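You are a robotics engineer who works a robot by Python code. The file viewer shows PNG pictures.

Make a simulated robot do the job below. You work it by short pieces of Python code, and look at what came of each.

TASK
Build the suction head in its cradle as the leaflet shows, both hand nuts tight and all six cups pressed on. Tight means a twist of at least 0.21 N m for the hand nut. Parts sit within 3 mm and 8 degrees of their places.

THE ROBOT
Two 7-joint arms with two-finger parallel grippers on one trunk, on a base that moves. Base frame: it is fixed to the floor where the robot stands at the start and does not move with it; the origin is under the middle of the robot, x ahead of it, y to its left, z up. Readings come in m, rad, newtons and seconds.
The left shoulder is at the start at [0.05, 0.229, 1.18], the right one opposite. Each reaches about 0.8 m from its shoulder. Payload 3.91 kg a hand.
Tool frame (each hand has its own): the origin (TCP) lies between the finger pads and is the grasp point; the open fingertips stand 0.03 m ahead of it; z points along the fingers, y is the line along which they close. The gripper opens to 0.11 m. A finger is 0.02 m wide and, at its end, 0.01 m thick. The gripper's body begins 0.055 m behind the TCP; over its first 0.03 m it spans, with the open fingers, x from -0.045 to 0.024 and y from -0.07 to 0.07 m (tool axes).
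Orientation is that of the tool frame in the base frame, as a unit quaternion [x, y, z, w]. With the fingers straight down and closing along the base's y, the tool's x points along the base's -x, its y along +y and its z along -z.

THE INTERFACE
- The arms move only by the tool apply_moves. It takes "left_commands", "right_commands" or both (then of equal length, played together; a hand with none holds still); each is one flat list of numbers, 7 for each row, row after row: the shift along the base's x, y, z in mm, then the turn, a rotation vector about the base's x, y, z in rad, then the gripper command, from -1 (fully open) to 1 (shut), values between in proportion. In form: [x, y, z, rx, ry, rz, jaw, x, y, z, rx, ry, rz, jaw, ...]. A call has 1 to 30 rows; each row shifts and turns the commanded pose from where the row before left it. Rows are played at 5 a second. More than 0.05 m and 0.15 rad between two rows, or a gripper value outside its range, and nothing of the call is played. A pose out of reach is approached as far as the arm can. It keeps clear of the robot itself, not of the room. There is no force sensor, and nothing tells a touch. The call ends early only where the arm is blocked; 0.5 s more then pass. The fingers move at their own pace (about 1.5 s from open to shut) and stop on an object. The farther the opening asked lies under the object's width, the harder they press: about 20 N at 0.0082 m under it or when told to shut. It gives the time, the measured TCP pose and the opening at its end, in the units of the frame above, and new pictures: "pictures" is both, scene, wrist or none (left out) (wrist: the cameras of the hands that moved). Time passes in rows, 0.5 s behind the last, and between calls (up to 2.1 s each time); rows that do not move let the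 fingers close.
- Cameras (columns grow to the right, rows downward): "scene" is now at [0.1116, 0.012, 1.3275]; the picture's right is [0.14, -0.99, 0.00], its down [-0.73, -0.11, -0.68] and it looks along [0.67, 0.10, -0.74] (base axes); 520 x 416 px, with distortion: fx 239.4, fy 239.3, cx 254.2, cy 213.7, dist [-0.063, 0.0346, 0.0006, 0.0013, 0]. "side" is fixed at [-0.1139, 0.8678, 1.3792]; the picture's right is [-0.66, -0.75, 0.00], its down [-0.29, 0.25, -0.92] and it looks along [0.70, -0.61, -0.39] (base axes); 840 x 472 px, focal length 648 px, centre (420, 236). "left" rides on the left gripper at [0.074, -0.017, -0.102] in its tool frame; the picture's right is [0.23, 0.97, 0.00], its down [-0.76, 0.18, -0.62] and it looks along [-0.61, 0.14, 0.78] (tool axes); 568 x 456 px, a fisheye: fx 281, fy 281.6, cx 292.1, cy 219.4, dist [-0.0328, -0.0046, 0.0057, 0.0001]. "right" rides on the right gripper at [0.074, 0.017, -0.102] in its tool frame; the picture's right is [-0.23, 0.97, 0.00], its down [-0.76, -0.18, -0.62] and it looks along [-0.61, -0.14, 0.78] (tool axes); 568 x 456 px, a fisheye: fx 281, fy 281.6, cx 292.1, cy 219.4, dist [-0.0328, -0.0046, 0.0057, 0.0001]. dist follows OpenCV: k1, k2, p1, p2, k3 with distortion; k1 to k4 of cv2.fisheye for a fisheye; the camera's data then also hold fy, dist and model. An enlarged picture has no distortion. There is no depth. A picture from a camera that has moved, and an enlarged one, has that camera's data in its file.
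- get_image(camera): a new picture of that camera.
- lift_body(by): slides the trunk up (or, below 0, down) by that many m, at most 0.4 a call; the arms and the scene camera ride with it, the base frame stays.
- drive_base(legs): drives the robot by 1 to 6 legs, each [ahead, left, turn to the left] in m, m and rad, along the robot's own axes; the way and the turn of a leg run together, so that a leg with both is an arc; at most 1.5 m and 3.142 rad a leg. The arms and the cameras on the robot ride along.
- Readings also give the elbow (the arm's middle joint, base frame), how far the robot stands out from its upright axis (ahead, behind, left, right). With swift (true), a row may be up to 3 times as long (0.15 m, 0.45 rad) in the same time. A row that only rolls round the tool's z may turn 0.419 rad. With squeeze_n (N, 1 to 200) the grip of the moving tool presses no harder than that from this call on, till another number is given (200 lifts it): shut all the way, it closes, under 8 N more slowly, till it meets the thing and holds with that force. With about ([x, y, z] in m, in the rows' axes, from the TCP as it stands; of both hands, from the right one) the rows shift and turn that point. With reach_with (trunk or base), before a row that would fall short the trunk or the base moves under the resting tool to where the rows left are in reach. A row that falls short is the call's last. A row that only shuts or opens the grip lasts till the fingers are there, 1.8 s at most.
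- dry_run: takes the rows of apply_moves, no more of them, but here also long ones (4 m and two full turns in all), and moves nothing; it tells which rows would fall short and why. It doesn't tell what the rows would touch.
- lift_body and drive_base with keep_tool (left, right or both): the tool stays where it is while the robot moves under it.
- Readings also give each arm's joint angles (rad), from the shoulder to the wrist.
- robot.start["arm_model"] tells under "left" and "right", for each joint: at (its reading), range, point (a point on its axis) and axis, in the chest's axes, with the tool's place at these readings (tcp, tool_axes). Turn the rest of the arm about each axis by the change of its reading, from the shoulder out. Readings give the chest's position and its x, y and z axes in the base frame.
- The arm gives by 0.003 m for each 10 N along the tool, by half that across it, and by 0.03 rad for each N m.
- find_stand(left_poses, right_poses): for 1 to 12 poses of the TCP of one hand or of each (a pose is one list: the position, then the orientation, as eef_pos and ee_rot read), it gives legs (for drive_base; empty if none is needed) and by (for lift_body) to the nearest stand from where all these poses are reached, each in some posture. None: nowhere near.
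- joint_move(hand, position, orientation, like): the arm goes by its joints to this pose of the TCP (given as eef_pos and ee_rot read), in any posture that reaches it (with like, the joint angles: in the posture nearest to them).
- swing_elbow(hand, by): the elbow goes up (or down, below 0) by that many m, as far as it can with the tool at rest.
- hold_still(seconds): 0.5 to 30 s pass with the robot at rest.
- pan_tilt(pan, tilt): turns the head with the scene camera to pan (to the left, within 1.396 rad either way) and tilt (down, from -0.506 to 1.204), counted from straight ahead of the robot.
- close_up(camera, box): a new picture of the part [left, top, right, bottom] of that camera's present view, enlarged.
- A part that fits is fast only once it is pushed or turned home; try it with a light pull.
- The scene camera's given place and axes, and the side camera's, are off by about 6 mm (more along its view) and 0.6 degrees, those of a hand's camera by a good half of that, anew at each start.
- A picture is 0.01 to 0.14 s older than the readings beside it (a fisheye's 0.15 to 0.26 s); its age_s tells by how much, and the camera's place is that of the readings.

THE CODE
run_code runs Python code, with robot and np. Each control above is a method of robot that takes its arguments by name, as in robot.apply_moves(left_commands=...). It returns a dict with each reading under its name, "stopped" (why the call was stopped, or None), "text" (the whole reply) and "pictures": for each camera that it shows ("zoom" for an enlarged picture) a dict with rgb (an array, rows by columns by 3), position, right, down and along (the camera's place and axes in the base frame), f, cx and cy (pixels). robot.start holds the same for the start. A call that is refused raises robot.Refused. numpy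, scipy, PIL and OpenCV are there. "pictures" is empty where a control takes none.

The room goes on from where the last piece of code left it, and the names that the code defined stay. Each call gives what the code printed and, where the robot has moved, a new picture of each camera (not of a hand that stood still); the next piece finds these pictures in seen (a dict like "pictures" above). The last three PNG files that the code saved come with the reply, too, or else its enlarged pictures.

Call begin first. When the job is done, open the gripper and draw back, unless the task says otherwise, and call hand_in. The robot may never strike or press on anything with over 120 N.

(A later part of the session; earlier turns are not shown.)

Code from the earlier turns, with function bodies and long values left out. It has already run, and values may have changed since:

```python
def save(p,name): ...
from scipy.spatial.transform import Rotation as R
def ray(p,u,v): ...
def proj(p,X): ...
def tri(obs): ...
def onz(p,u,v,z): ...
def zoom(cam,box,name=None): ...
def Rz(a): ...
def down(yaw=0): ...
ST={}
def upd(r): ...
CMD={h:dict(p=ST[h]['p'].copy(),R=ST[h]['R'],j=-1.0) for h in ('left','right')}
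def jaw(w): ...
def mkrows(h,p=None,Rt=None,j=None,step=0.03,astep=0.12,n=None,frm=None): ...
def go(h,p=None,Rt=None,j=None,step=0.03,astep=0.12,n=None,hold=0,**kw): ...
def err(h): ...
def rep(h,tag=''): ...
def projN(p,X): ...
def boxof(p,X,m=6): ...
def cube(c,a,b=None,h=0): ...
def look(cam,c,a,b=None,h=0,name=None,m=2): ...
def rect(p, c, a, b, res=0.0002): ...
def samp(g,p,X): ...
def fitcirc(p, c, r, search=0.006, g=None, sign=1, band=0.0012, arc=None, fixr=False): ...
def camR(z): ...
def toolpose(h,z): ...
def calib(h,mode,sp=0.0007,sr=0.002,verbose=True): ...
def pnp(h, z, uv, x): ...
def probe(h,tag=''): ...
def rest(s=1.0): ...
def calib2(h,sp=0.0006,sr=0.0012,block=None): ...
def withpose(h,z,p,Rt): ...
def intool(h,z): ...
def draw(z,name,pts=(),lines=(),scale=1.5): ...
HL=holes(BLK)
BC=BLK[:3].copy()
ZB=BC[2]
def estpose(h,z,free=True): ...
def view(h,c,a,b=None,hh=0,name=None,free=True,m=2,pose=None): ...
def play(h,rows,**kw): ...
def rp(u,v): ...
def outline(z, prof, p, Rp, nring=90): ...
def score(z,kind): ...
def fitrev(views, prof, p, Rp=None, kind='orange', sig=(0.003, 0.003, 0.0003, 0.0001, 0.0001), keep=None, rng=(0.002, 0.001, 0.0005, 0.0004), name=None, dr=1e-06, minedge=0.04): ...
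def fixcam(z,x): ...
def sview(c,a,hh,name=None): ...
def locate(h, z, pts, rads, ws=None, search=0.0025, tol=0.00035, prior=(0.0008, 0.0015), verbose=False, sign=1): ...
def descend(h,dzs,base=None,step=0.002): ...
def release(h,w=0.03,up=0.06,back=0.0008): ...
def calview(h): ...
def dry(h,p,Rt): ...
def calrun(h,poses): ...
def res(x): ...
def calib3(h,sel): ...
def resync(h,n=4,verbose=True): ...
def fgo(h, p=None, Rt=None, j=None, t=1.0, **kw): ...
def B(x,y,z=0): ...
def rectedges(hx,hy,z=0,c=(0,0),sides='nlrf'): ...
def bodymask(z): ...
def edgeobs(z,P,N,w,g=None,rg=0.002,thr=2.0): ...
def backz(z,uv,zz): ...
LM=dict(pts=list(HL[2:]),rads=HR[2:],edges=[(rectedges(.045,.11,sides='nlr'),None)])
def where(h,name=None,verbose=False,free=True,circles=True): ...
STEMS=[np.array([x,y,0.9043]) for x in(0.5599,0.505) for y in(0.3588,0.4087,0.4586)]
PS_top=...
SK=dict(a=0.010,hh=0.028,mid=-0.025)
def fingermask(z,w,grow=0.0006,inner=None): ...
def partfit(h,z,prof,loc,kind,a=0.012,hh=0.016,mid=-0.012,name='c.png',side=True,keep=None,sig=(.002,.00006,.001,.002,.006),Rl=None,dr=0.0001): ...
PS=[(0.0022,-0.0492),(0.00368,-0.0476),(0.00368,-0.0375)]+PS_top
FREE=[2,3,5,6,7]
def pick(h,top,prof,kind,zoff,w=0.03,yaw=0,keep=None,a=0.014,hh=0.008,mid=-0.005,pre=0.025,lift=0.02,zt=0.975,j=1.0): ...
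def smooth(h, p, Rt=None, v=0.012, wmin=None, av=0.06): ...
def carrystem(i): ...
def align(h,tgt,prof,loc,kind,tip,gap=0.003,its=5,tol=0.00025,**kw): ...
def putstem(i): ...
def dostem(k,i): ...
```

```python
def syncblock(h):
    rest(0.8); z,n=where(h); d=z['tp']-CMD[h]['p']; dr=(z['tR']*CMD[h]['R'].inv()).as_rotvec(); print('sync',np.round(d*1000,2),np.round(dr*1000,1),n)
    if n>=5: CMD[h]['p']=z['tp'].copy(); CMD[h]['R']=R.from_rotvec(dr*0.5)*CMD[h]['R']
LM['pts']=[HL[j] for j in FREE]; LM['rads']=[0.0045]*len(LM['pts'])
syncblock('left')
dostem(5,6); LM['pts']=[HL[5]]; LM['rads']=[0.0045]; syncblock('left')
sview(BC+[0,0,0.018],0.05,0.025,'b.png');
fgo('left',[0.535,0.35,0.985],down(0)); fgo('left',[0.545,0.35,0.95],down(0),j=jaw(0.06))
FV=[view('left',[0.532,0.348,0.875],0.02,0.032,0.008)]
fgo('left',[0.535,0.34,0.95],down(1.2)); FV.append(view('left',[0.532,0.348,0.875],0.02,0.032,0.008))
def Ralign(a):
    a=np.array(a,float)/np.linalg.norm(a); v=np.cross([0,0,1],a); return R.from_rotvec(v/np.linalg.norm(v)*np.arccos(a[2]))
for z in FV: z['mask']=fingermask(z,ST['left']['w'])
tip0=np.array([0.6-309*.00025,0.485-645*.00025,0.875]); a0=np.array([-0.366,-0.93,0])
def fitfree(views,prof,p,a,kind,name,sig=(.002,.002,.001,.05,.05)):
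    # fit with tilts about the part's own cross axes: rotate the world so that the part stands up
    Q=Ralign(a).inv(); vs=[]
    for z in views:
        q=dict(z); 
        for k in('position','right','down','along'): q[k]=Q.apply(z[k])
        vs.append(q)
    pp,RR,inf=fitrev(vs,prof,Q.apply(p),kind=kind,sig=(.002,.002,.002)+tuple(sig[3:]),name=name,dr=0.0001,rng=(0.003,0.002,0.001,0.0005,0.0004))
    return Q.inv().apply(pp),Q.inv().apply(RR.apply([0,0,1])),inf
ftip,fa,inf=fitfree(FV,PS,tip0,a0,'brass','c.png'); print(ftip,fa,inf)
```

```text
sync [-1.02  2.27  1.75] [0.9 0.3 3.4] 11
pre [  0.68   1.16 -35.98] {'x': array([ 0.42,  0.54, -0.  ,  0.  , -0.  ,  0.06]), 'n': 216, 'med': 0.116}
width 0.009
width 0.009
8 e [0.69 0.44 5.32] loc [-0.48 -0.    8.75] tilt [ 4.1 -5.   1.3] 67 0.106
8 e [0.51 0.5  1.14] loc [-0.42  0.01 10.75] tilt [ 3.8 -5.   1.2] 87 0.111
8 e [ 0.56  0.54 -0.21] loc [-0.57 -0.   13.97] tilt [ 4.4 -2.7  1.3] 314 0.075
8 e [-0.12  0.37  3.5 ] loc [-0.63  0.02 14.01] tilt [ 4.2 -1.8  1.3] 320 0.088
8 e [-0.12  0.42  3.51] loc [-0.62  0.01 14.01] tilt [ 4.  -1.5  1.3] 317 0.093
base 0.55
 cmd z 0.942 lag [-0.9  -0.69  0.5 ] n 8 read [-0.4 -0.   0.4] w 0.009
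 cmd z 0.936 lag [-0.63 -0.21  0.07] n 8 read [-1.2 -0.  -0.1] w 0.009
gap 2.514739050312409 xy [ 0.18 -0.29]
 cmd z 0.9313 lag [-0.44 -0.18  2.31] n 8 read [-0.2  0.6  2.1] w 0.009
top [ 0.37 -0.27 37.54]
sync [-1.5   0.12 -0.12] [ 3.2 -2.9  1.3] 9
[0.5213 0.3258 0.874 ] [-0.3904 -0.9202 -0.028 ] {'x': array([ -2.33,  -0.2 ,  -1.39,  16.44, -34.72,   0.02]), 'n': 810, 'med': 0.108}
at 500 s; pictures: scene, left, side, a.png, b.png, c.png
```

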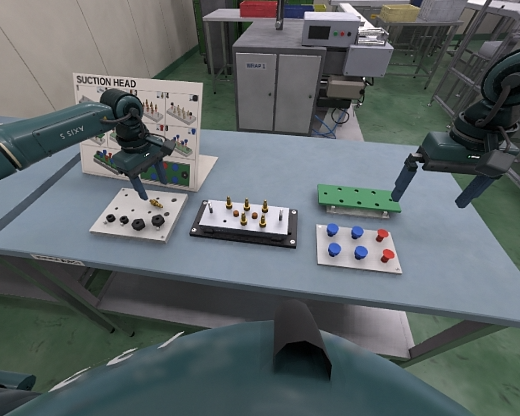

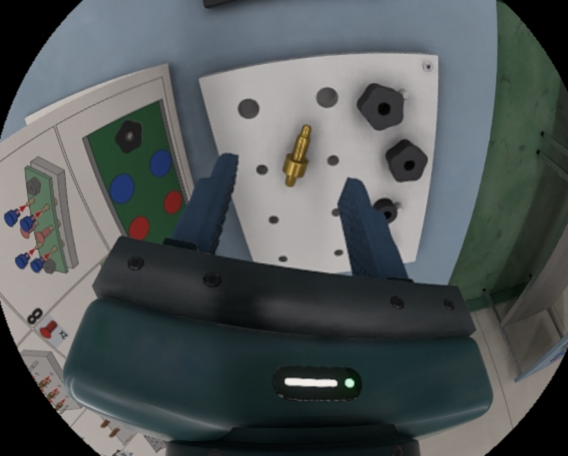

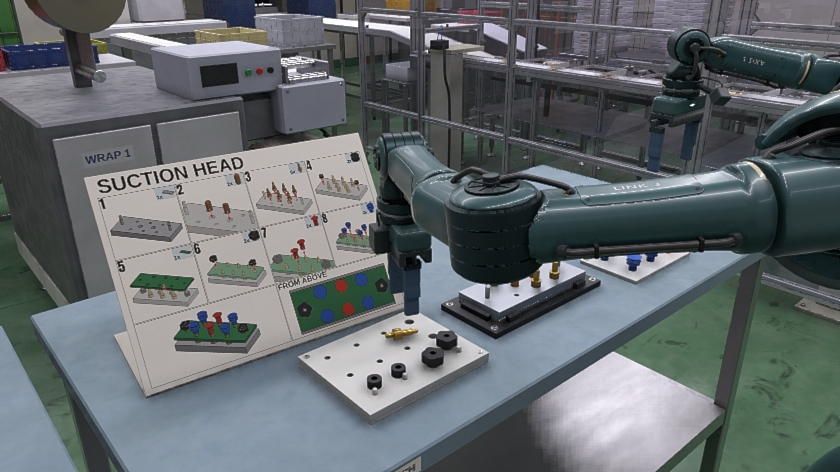

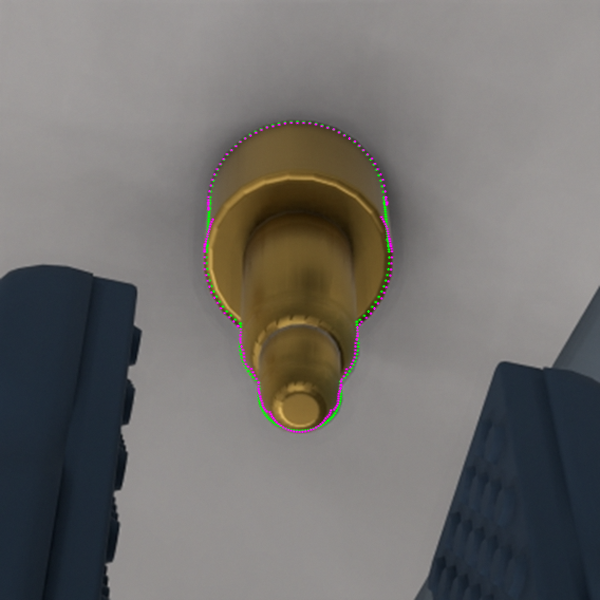

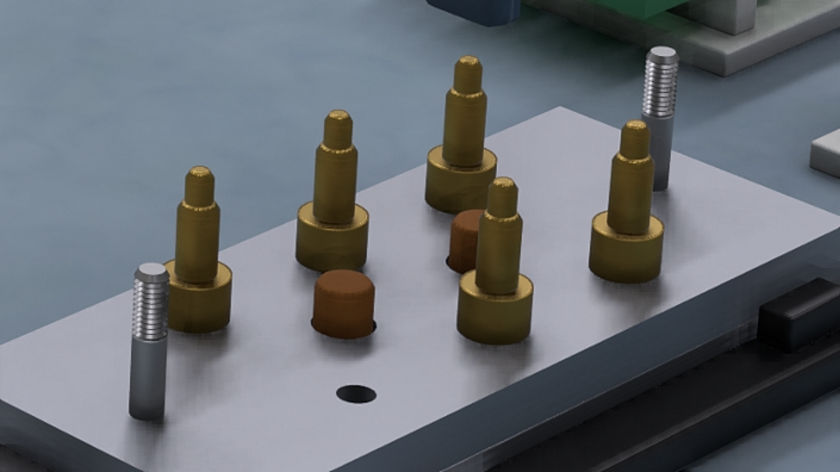

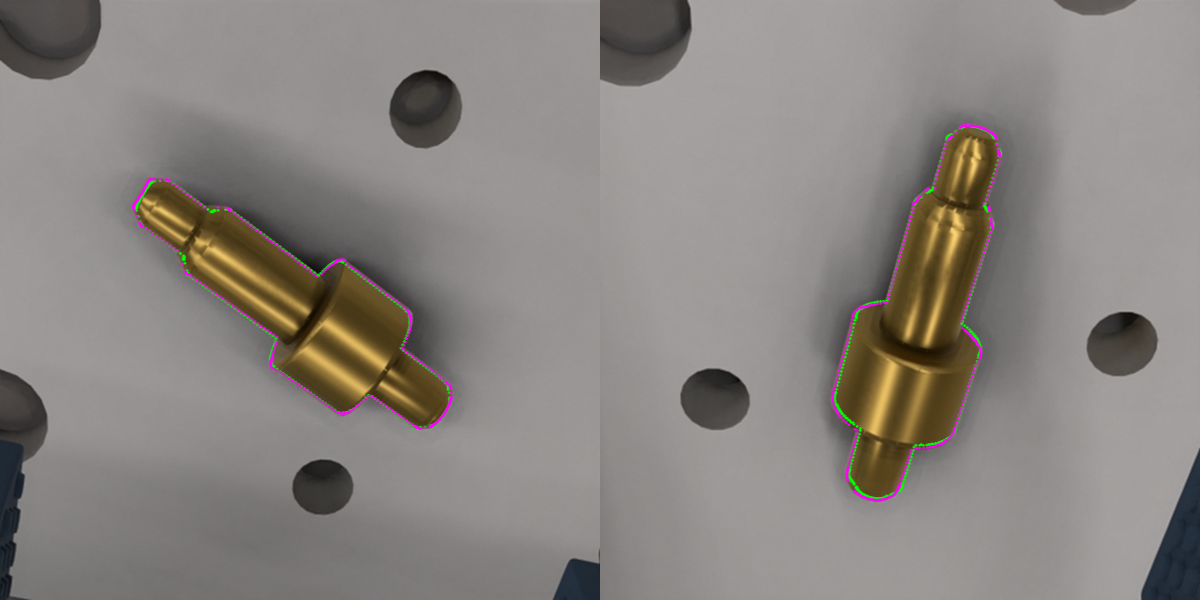

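```python
al=np.radians(45); ah=fa.copy(); ah[2]=0; ah/=np.linalg.norm(ah)
g=-np.sin(al)*ah+np.array([0,0,-np.cos(al)]); xt=-np.cos(al)*ah+np.array([0,0,np.sin(al)]); yt=np.cross(g,xt)
Rpick=R.from_matrix(np.stack([xt,yt,g],1))
Fp=ftip-fa*0.019; Fp[2]=0.8762; Ppick=Fp-g*0.03; print(Fp,Ppick)
yawp=np.arctan2(ah[1],ah[0])%(2*np.pi); print(yawp)
fgo('left',[0.52,0.33,1.0],down(1.2),j=jaw(0.028))
c=CMD['left']; rows=[];frm=dict(c)
for p,Rt in [([0.52,0.33,1.0],down(2.8)),([0.52,0.33,1.0],down(yawp)),(Ppick+[0,0,0.09],Rpick),(Ppick,Rpick)]:
    rows+=mkrows('left',p,Rt,step=0.1,astep=0.3,frm=frm); frm=dict(p=np.array(p),R=Rt,j=c['j'])
print(len(rows),robot.dry_run(left_commands=[float(x) for r_ in rows for x in r_])['text'])
fgo('left',Rt=down(2.8),t=0.5); fgo('left',Rt=down(yawp),t=0.5); rep('left')
fgo('left',Ppick+[0,0,0.09],Rpick,astep=0.08); rep('left'); print(ST['left']['q'],ST['left']['el'])
```

```text
[0.5287 0.3433 0.8762] [0.5204 0.3238 0.8974]
4.311159908077076
16 every row is in reach
 left p [0.5198 0.329  1.0013] dp [-0.2 -1.   1.3] dr [ 3.3 -5.  -1.9] w 0.0279 q7 1.696 t 508.7
 left p [0.5207 0.3241 0.9877] dp [0.3 0.3 0.3] dr [ 0.3 -4.   5. ] w 0.0279 q7 2.079 t 512.1
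[ 1.452  0.784 -1.625  1.74  -2.354  1.866  2.079] [0.2817 0.4369 1.1603]
at 512 s; pictures: scene, left, side
```

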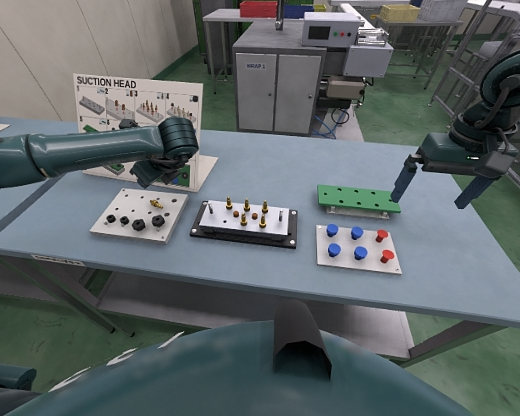

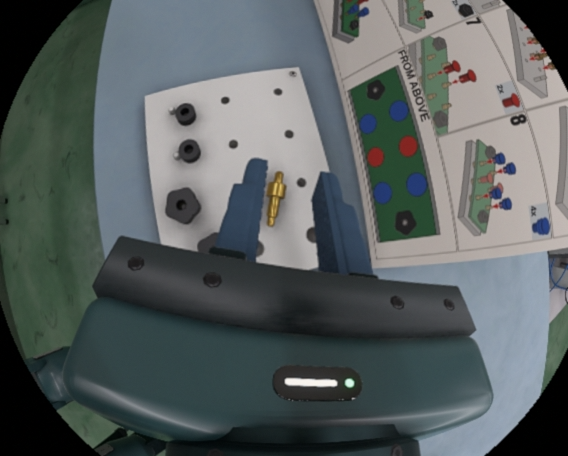

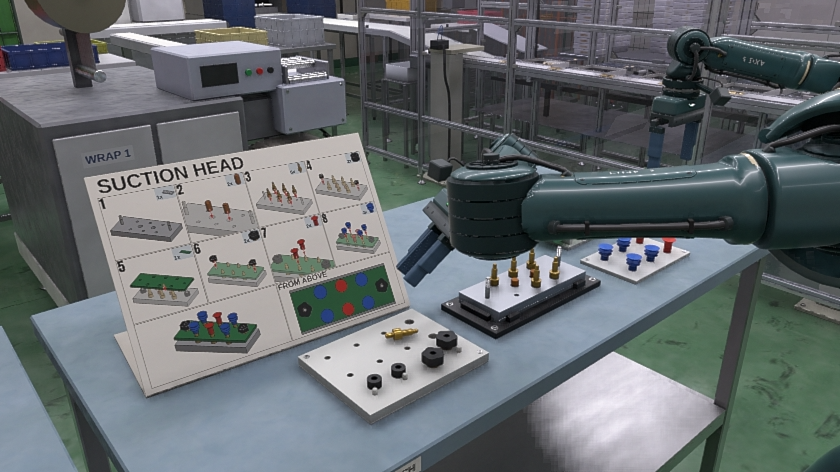

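```python
fgo('left',Ppick+[0,0,0.022],step=0.012); rep('left'); print(ST['left']['q'],ST['left']['el'])
z=view('left',ftip-fa*0.025,0.016,0.03,0.008); z['mask']=fingermask(z,ST['left']['w'])
zs=sview(ftip-fa*0.025,0.03,0.02); zs.update(tp=z['tp'],tR=z['tR']); zs['mask']=fingermask(zs,ST['left']['w'])
t2,a2,inf=fitfree([z,zs],PS,ftip,fa,'brass','c.png'); print(t2,a2,inf, 'tool',z['tp']-CMD['left']['p'])
print('tip in tool',z['tR'].inv().apply(t2-z['tp'])*1000,z['tR'].inv().apply(a2))
zoom('scene',[80,120,280,260],'a.png'); zoom('right',[420,20,568,220],'b.png');
```

```text
left p [0.5199 0.3237 0.9197] dp [-0.5 -0.1  0.3] dr [ 0.3 -4.   5. ] w 0.0279 q7 2.168 t 514.7
[ 1.403  0.75  -1.737  1.682 -2.384  1.754  2.168] [0.2891 0.4277 1.1385]
[0.5217 0.3254 0.8749] [-0.3958 -0.9183  0.0014] {'x': array([  0.85,   0.66,   0.2 , -29.35,   6.23,   0.08]), 'n': 744, 'med': 0.1} tool [ 0.0001 -0.0004  0.0003]
tip in tool [-30.1381   0.1461  33.2924] [-0.7051 -0.0103 -0.7091]
at 515 s; pictures: scene, left, side, c.png, a.png, b.png
```

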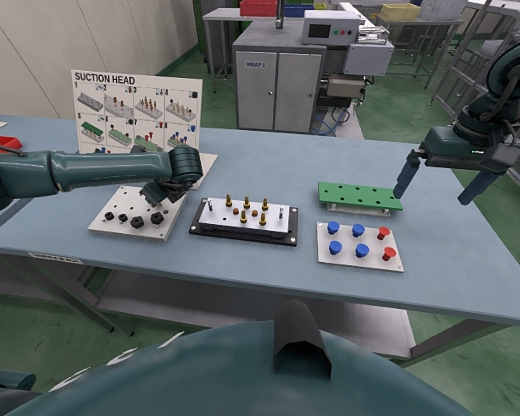

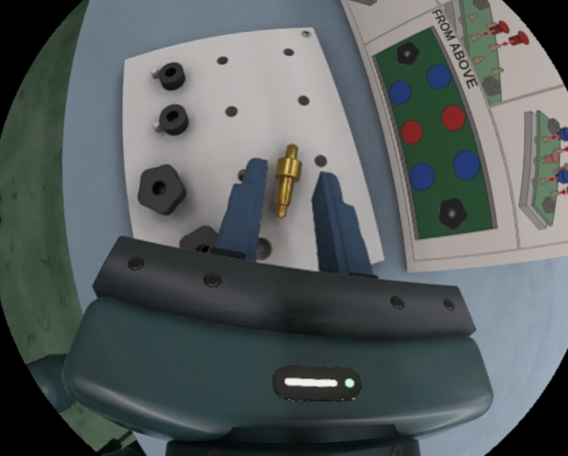

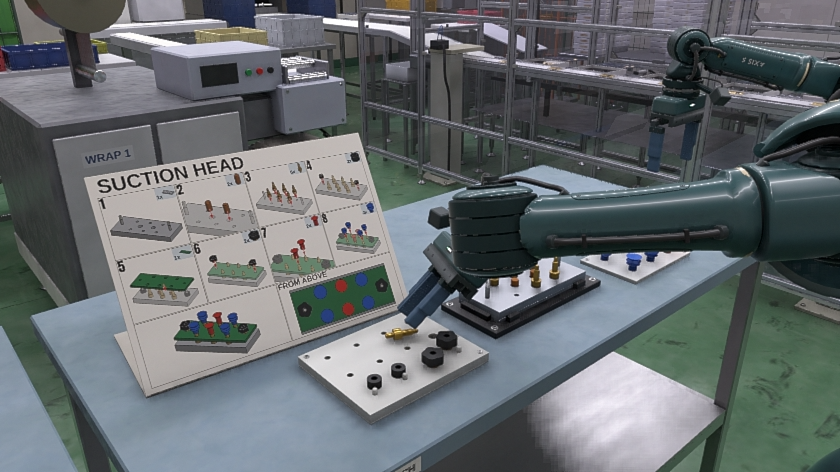

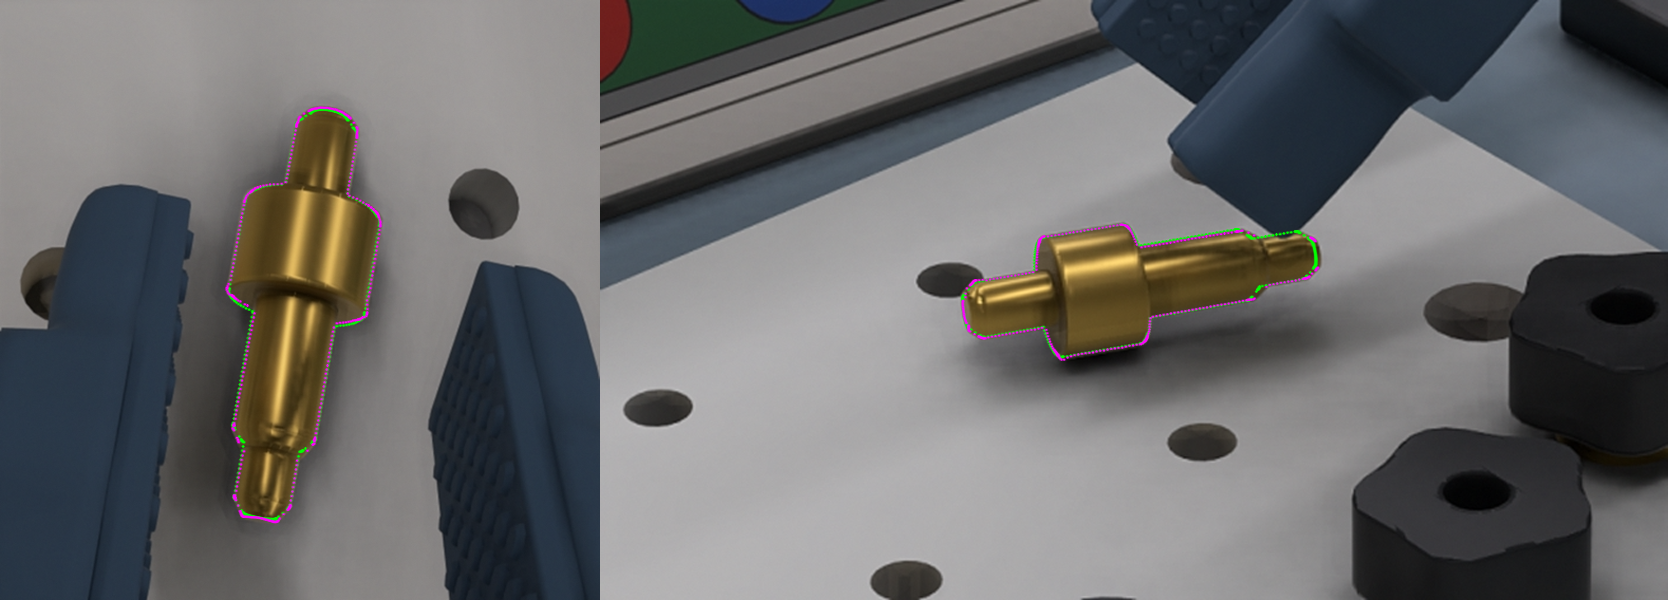

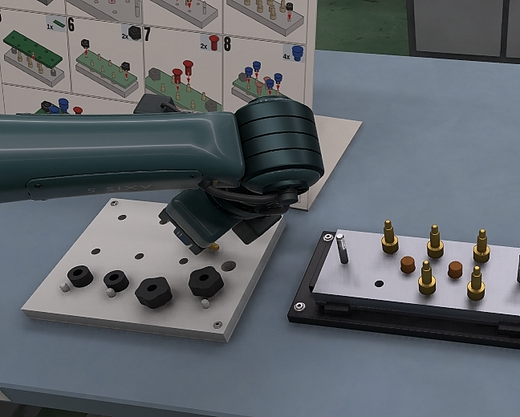

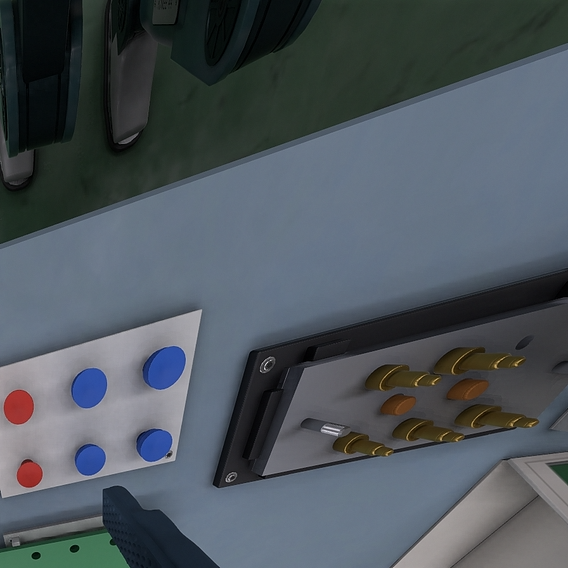

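```python
Fp=t2-a2*0.019; Fp[2]=0.8763; Ppick=Fp-g*0.03
go('left',Ppick-(z['tp']-CMD['left']['p'])*[1,1,0],step=0.005); rest(0.8); rep('left')
go('left',j=1.0); rest(0.8); rep('left')
def inhand(h,prof,tipT,aT,name,kind='brass',side=True,pose=None,L=0.05):
    raw=robot.get_image(camera=h)['pictures'][h]; pose=pose or estpose(h,raw); tip=pose[0]+pose[1].apply(tipT); a=pose[1].apply(aT)
    z=view(h,tip-a*L/2,*(np.abs(a)*L/2+0.008),pose=pose); z['mask']=fingermask(z,ST[h]['w'],0.0005,-0.0003); vs=[z]
    if side:
        zs=sview(tip-a*L/2,0.022,0.028); zs.update(tp=z['tp'],tR=z['tR']); zs['mask']=fingermask(zs,ST[h]['w']); vs.append(zs)
    t,a,inf=fitfree(vs,prof,tip,a,kind,name,sig=(0,0,0,.02,.02))
    return t,a,pose[1].inv().apply(t-pose[0]),pose[1].inv().apply(a),inf
tipT=Rpick.inv().apply(t2-Ppick); aT=Rpick.inv().apply(a2)
t,a,tipT,aT,inf=inhand('left',PS,tipT,aT,'a.png'); print(tipT*1000,aT,inf)
go('left',CMD['left']['p']+[0,0,0.012],step=0.003); rest(1.0); rep('left')
t,a,tipT,aT,inf=inhand('left',PS,tipT,aT,'b.png'); print(tipT*1000,aT,inf)
```

```text
left p [0.5203 0.3237 0.8967] dp [-0.6  0.  -0.8] dr [ 0.3 -4.   5. ] w 0.0279 q7 2.187 t 516.7
 left p [0.5203 0.3237 0.8967] dp [-0.6  0.  -0.8] dr [ 0.3 -4.   5. ] w 0.009 q7 2.187 t 518.3
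[-14.5462  -0.1518  17.1822] [-0.7072 -0.0112 -0.7069] {'x': array([ 0.03,  0.19,  0.35, -0.64, -5.64,  0.09]), 'n': 451, 'med': 0.094}
 left p [0.5208 0.3235 0.9098] dp [-0.1 -0.2  0.3] dr [ 0.3 -4.   5. ] w 0.009 q7 2.173 t 520.6
[-14.8973  -0.2399  17.9715] [-0.7082 -0.0148 -0.7059] {'x': array([-0.4 , -0.7 , -0.31, -0.04, -3.89,  0.11]), 'n': 409, 'med': 0.066}
at 521 s; pictures: scene, left, side, a.png, b.png
```

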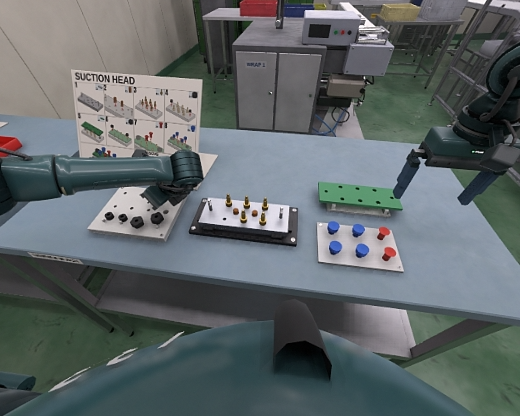

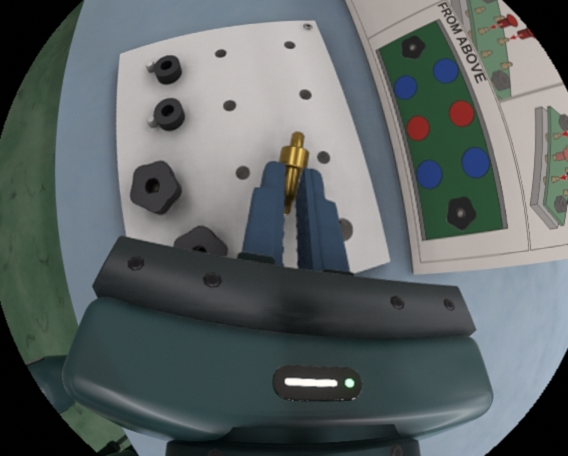

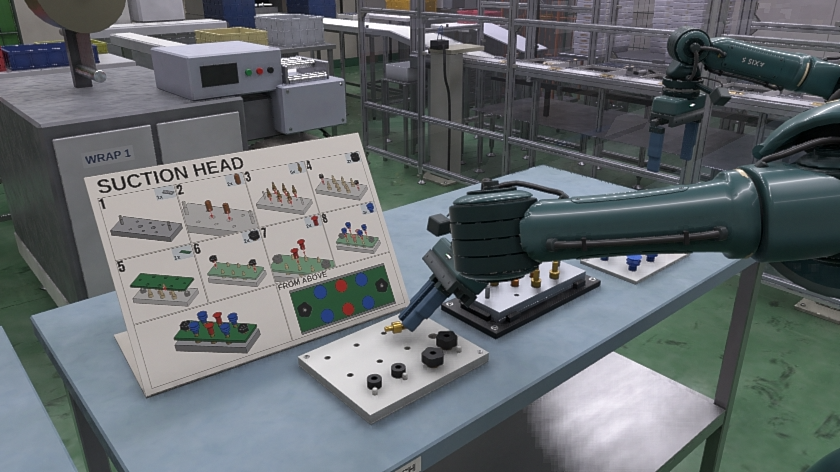

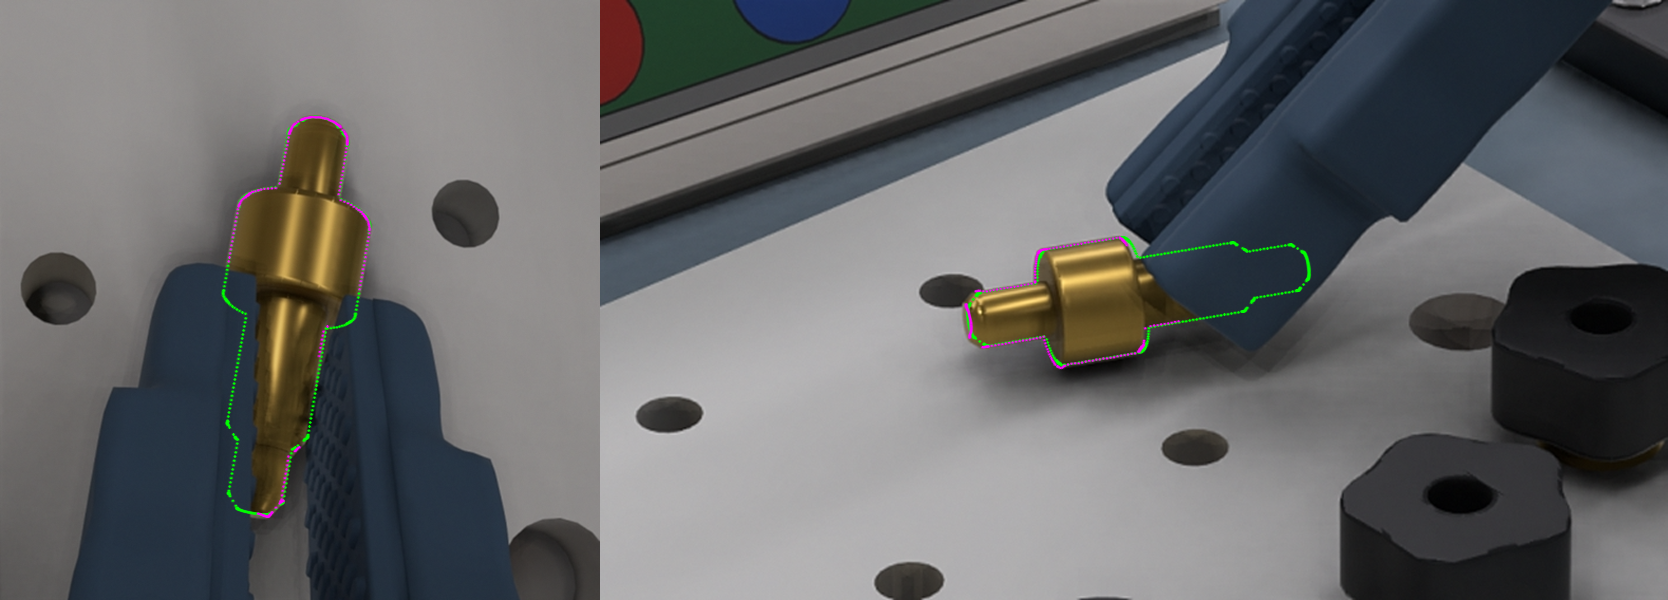

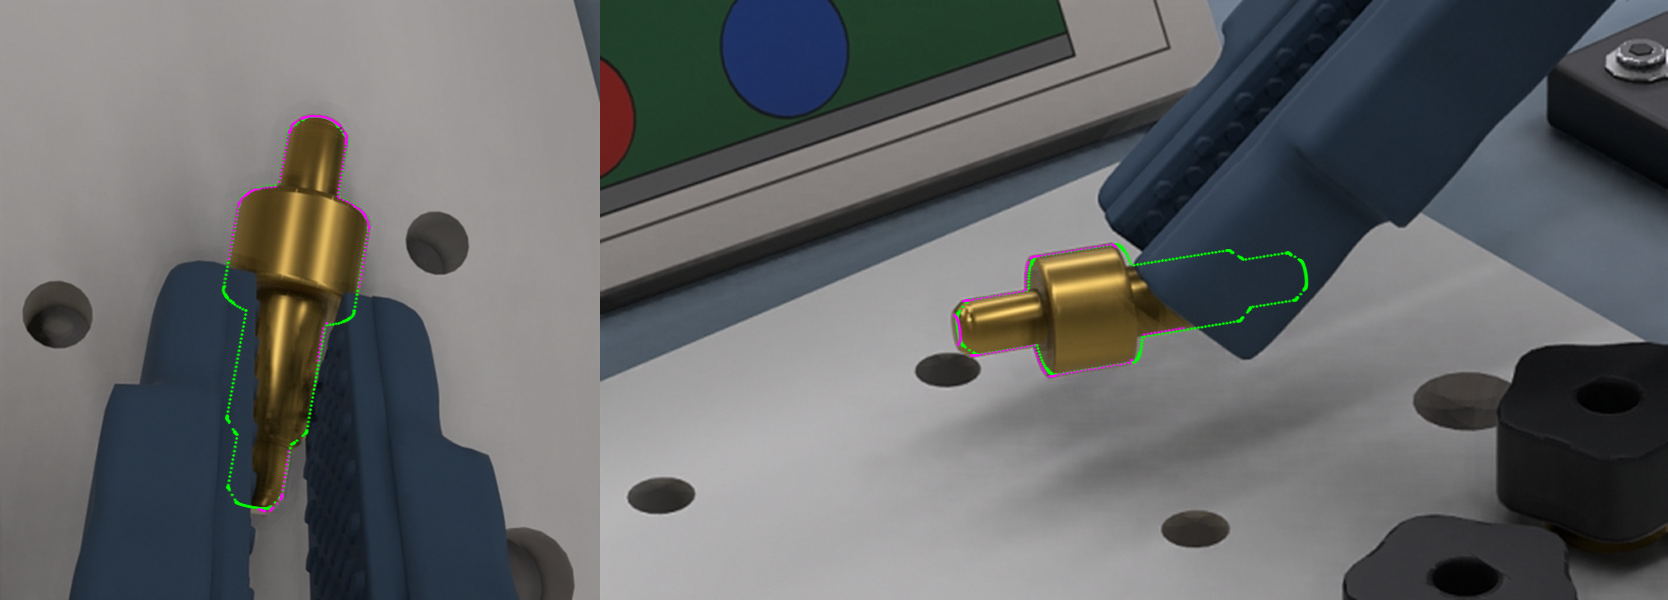

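```python
def chk(tag):
    global tipT,aT
    rest(0.6); t,a,tipT,aT,inf=inhand('left',PS,tipT,aT,'a.png',side=False); print(tag,np.round(tipT*1000,1),np.round(aT,3),'world axis',np.round(a,3),inf['n'],inf['med'],ST['left']['w'])
chk('start')
smooth('left',[0.525,0.34,0.945],v=0.006,wmin=0.006); chk('up')
smooth('left',[0.535,0.38,0.945],down(yawp),v=0.006,av=0.05,wmin=0.006); chk('vertical')
for yw in (2.9,1.5,0.1):
    smooth('left',CMD['left']['p'],down(yw),av=0.08,wmin=0.006); chk('yaw %.1f'%yw)
Rins=R.from_rotvec([0,-np.pi/4,0])*down(0)
print(Rins.apply(aT))
print(dry('left',[0.52,0.38,0.96],Rins)['text'], dry('left',[0.47,0.142,0.925],Rins)['text'])
```

```text
start [-14.6  -0.3  17. ] [-0.714 -0.013 -0.7  ] world axis [-0.399 -0.917 -0.011] 241 0.045 0.009
up [-14.6  -0.3  17.1] [-0.713 -0.013 -0.701] world axis [-0.399 -0.917 -0.01 ] 238 0.048 0.009
vertical [-14.6  -0.4  16.9] [-0.716 -0.012 -0.698] world axis [-0.288 -0.654  0.699] 245 0.041 0.009
yaw 2.9 [-14.7  -0.3  17.1] [-0.716 -0.011 -0.698] world axis [-0.692  0.179  0.699] 245 0.046 0.009
yaw 1.5 [-14.8  -0.3  17.3] [-0.715 -0.01  -0.699] world axis [0.059 0.715 0.697] 245 0.048 0.009
yaw 0.1 [-14.5  -0.3  16.7] [-0.716 -0.008 -0.698] world axis [0.712 0.064 0.7  ] 248 0.05 0.009
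[ 0.0122 -0.0082  0.9999]
every row is in reach every row is in reach
at 543 s; pictures: scene, left, side, a.png
```

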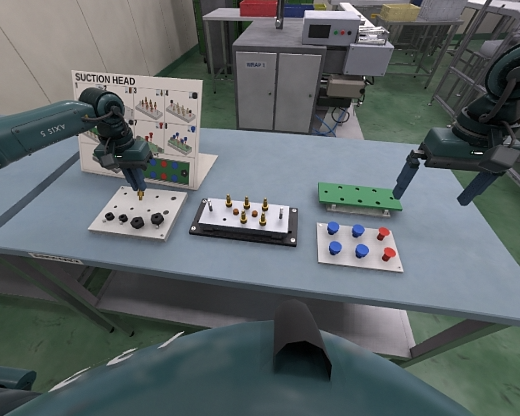

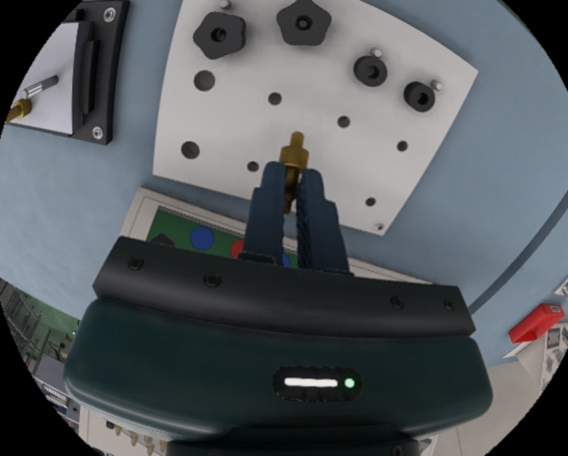

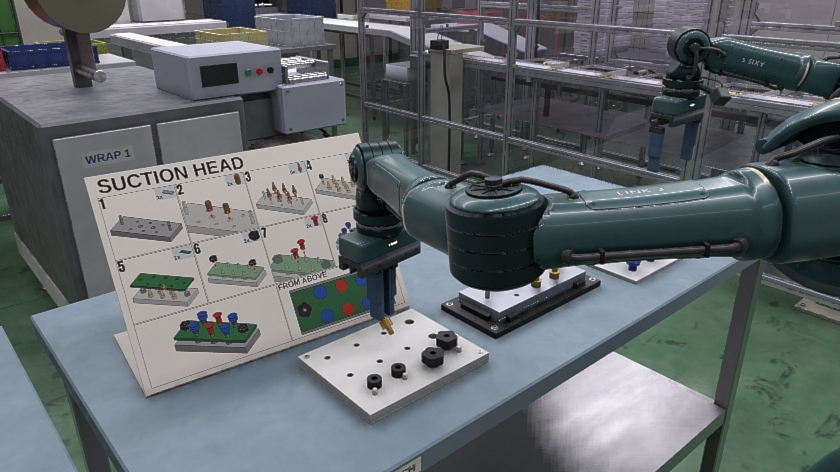

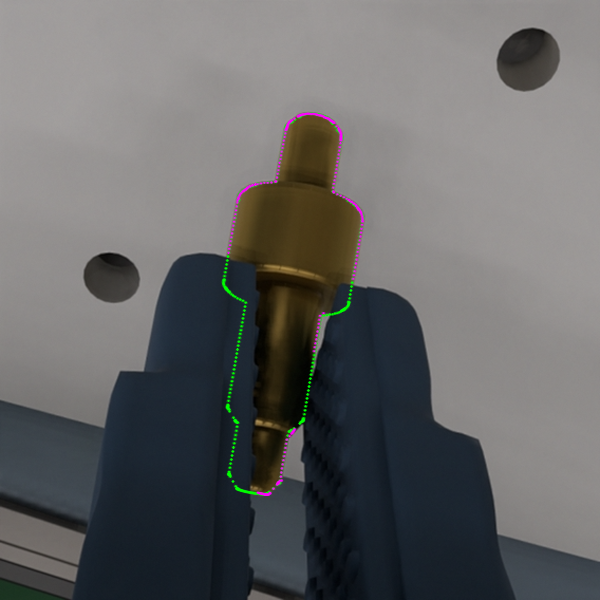

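```python
smooth('left',[0.51,0.38,0.965],Rins,av=0.05,wmin=0.006); chk('leaned')
off=Rins.apply(tipT); print(off)
smooth('left',[HL[5][0]-off[0],0.29,0.965],wmin=0.006); smooth('left',[HL[5][0]-off[0],HL[5][1],0.96],wmin=0.006)
smooth('left',[HL[5][0]-off[0],HL[5][1],0.943],wmin=0.006,v=0.006); rest(1.0); rep('left')
raw=robot.get_image(camera='left')['pictures']['left']; pose=estpose('left',raw)
zb=view('left',HL[5]+[0,0,0.01],0.02,0.03,0.018,pose=pose)
circ=lambda c,r:[np.array(c)+[r*np.cos(t),r*np.sin(t),0] for t in np.linspace(0,2*np.pi,40)]
draw(zb,'a.png',lines=[circ(HL[5],0.0045),[B(-.045,y) for y in(0,.11)]])
t,a,tipT,aT,inf=inhand('left',PS,tipT,aT,'b.png',pose=pose); print('bottom err',(t-a*0.0495-HL[5])*1000,a,tipT*1000,inf)
```

```text
leaned [-14.2  -0.4  15.9] [-0.711 -0.008 -0.703] world axis [ 0.009 -0.009  1.   ] 245 0.071 0.009
[ 0.0213 -0.0004 -0.0012]
 left p [0.4678 0.1423 0.9443] dp [-1.1  0.2  1.3] dr [ 0.4  4.  -6.3] w 0.009 q7 -1.665 t 556.0
bottom err [-1.2627 -0.1458 10.5954] [ 0.0164 -0.0045  0.9999] [-14.3085  -0.2271  16.0291] {'x': array([ 0.18,  0.19,  0.01, -4.33,  6.6 , -0.05]), 'n': 244, 'med': 0.05}
at 556 s; pictures: scene, left, side, a.png, b.png
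```

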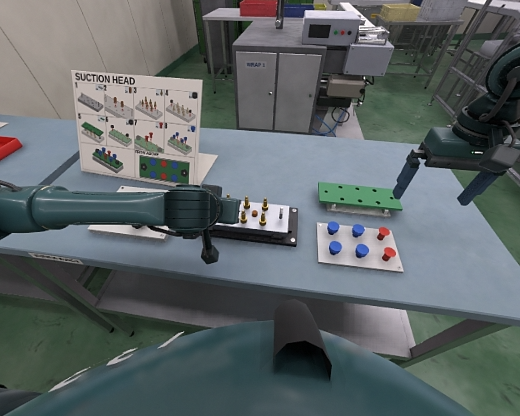

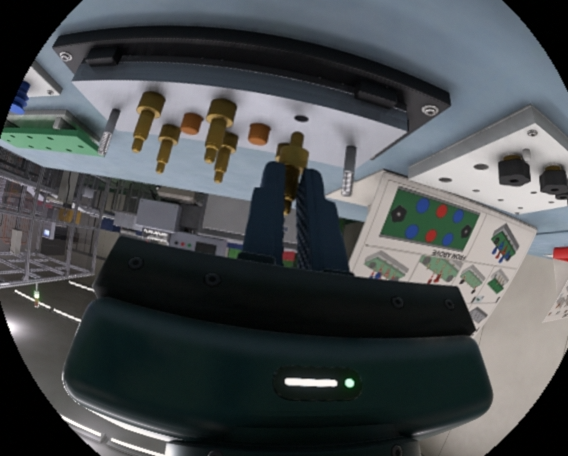

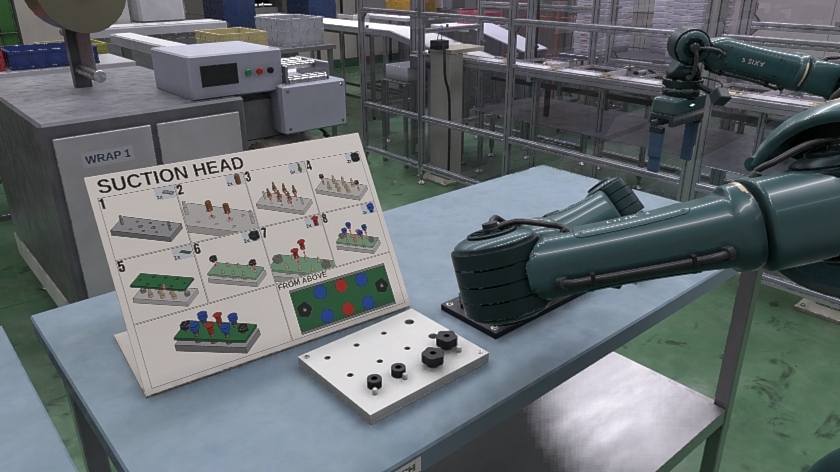

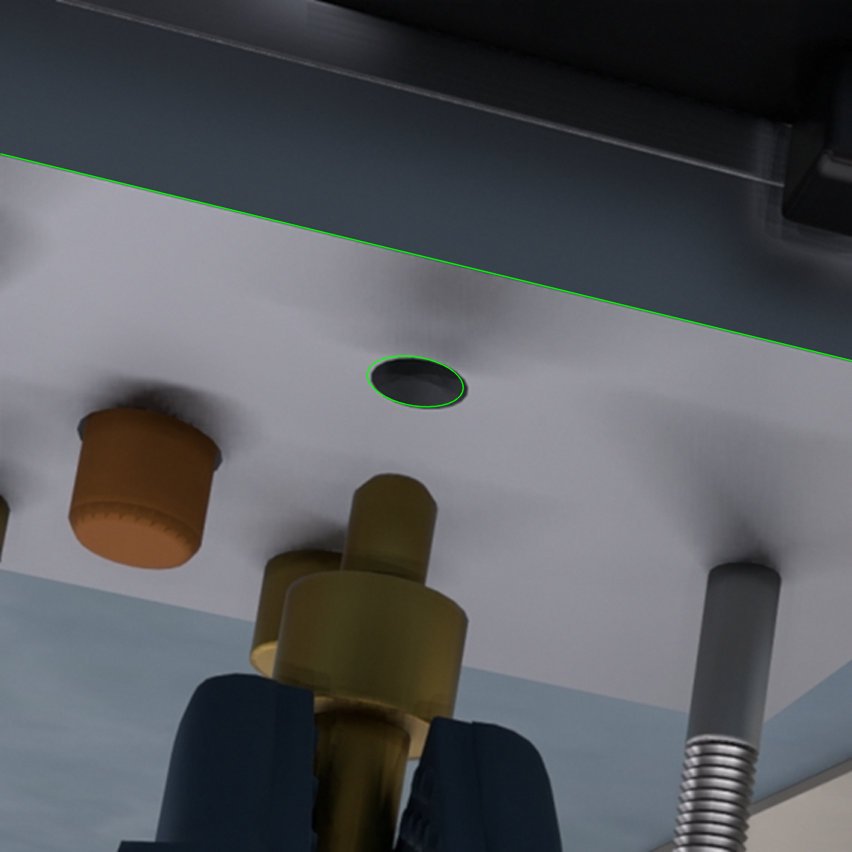

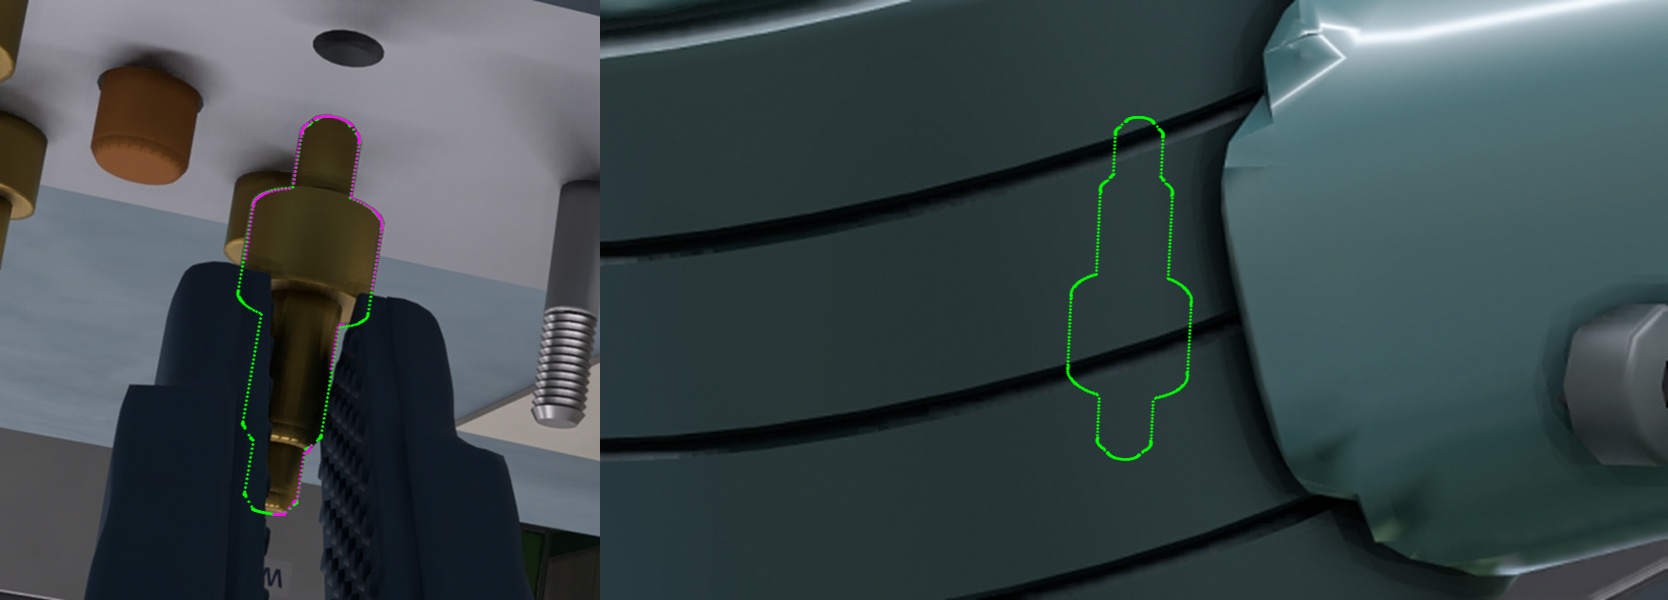

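```python
print(ST['left']['el']); r=upd(robot.swing_elbow(hand='left',by=0.14)); print(r['text']); rest(1.0); rep('left')
sview(HL[5]+[0,0,0.018],0.04,0.03,'b.png');
```

```text
[0.266  0.436  1.0961]
t: 557.5
left_eef_pos: [0.4677, 0.1426, 0.9443]
left_ee_rot: [0.002, 0.925, -0.001, 0.381]
left_gripper_width: 0.009
left_joint angles: [1.817, 0.627, -2.236, 2.192, -2.58, 1.176, -1.199]
left_elbow: [0.3059, 0.3962, 1.235]
right_eef_pos: [0.4789, -0.2702, 1.0519]
right_ee_rot: [-0.003, 1.0, 0.001, 0.004]
right_gripper_width: 0.1099
right_joint angles: [1.478, 0.906, -1.262, 1.696, -1.604, 1.806, -2.37]
right_elbow: [0.2589, -0.4647, 1.1711]
trunk travel left (down, up): [-0.4, 0.103]
robot x, y, heading: [0.0026, 0.0007, 0.001]
stands out: [0.526, 0.295, 0.469, 0.53]
chest position: [-0.0003, 0.0016, 1.1823]
chest axes: [[1.0, 0.0, 0.0], [0.0, 1.0, -0.0002], [0.0, 0.0002, 1.0]]
head pan, tilt: [0.143, 0.829]
 left p [0.4678 0.1423 0.9442] dp [-1.1  0.2  1.2] dr [ 0.4  4.  -6.3] w 0.009 q7 -1.201 t 558.5
at 559 s; pictures: scene, side, b.png
```

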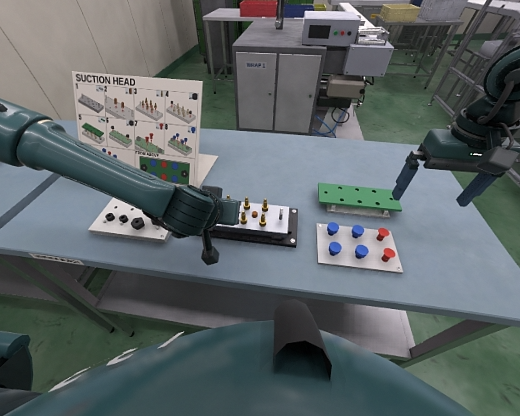

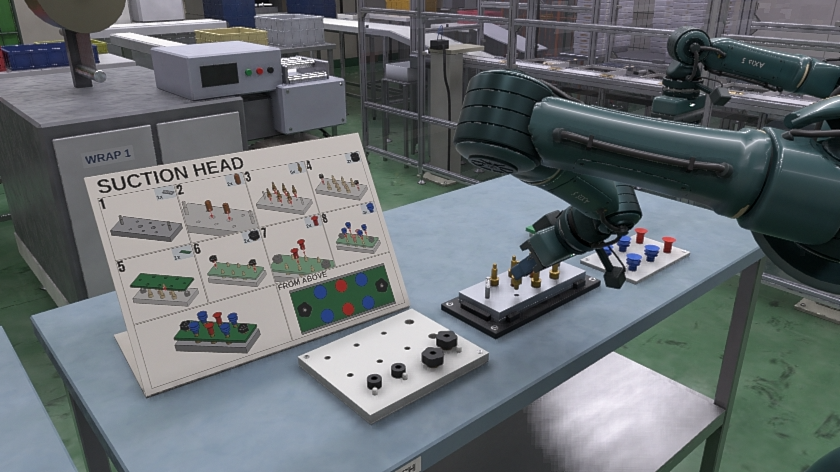

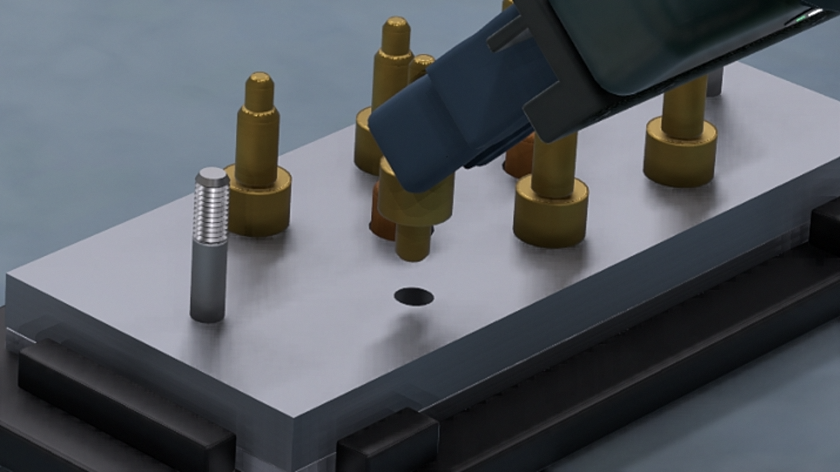

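```python
def wherelow():
    raw=robot.get_image(camera='left')['pictures']['left']; pose=estpose('left',raw)
    z=view('left',HL[5],0.012,0.012,0.003,pose=pose); z,n=locate('left',z,[HL[5]],[0.0045],tol=0.0005); return (z['tp'],z['tR']),n
for it in range(5):
    pose,n=wherelow(); t,a,tipT,aT,inf=inhand('left',PS,tipT,aT,'b.png',pose=pose); e=t-a*0.0495-HL[5]
    print(n,'e',np.round(e*1000,2),np.round(a,3),np.round(tipT*1000,2),inf['n'],inf['med'])
    if np.linalg.norm(e[:2])<0.0003 and abs(e[2]-0.003)<0.001: break
    d=e-[0,0,0.003]; d=np.where(np.abs(d)<0.0007,d*0.5,d); go('left',CMD['left']['p']-d,step=0.004); rest(1.0)
```

```text
1 e [ 1.35 -0.28  9.42] [ 0.011 -0.005  1.   ] [-15.3    0.06  18.4 ] 443 0.096
1 e [ 0.44 -0.44  3.09] [ 0.015 -0.006  1.   ] [-15.21  -0.07  18.19] 449 0.078
1 e [ 0.44 -0.4   3.1 ] [ 0.015 -0.006  1.   ] [-15.25  -0.07  18.27] 451 0.073
1 e [-0.6   0.46  2.96] [ 0.017 -0.005  1.   ] [-15.19  -0.09  18.09] 445 0.073
1 e [-0.61  0.43  2.93] [ 0.016 -0.005  1.   ] [-15.13  -0.1   17.97] 443 0.077
at 566 s; pictures: scene, left, side, b.png
```

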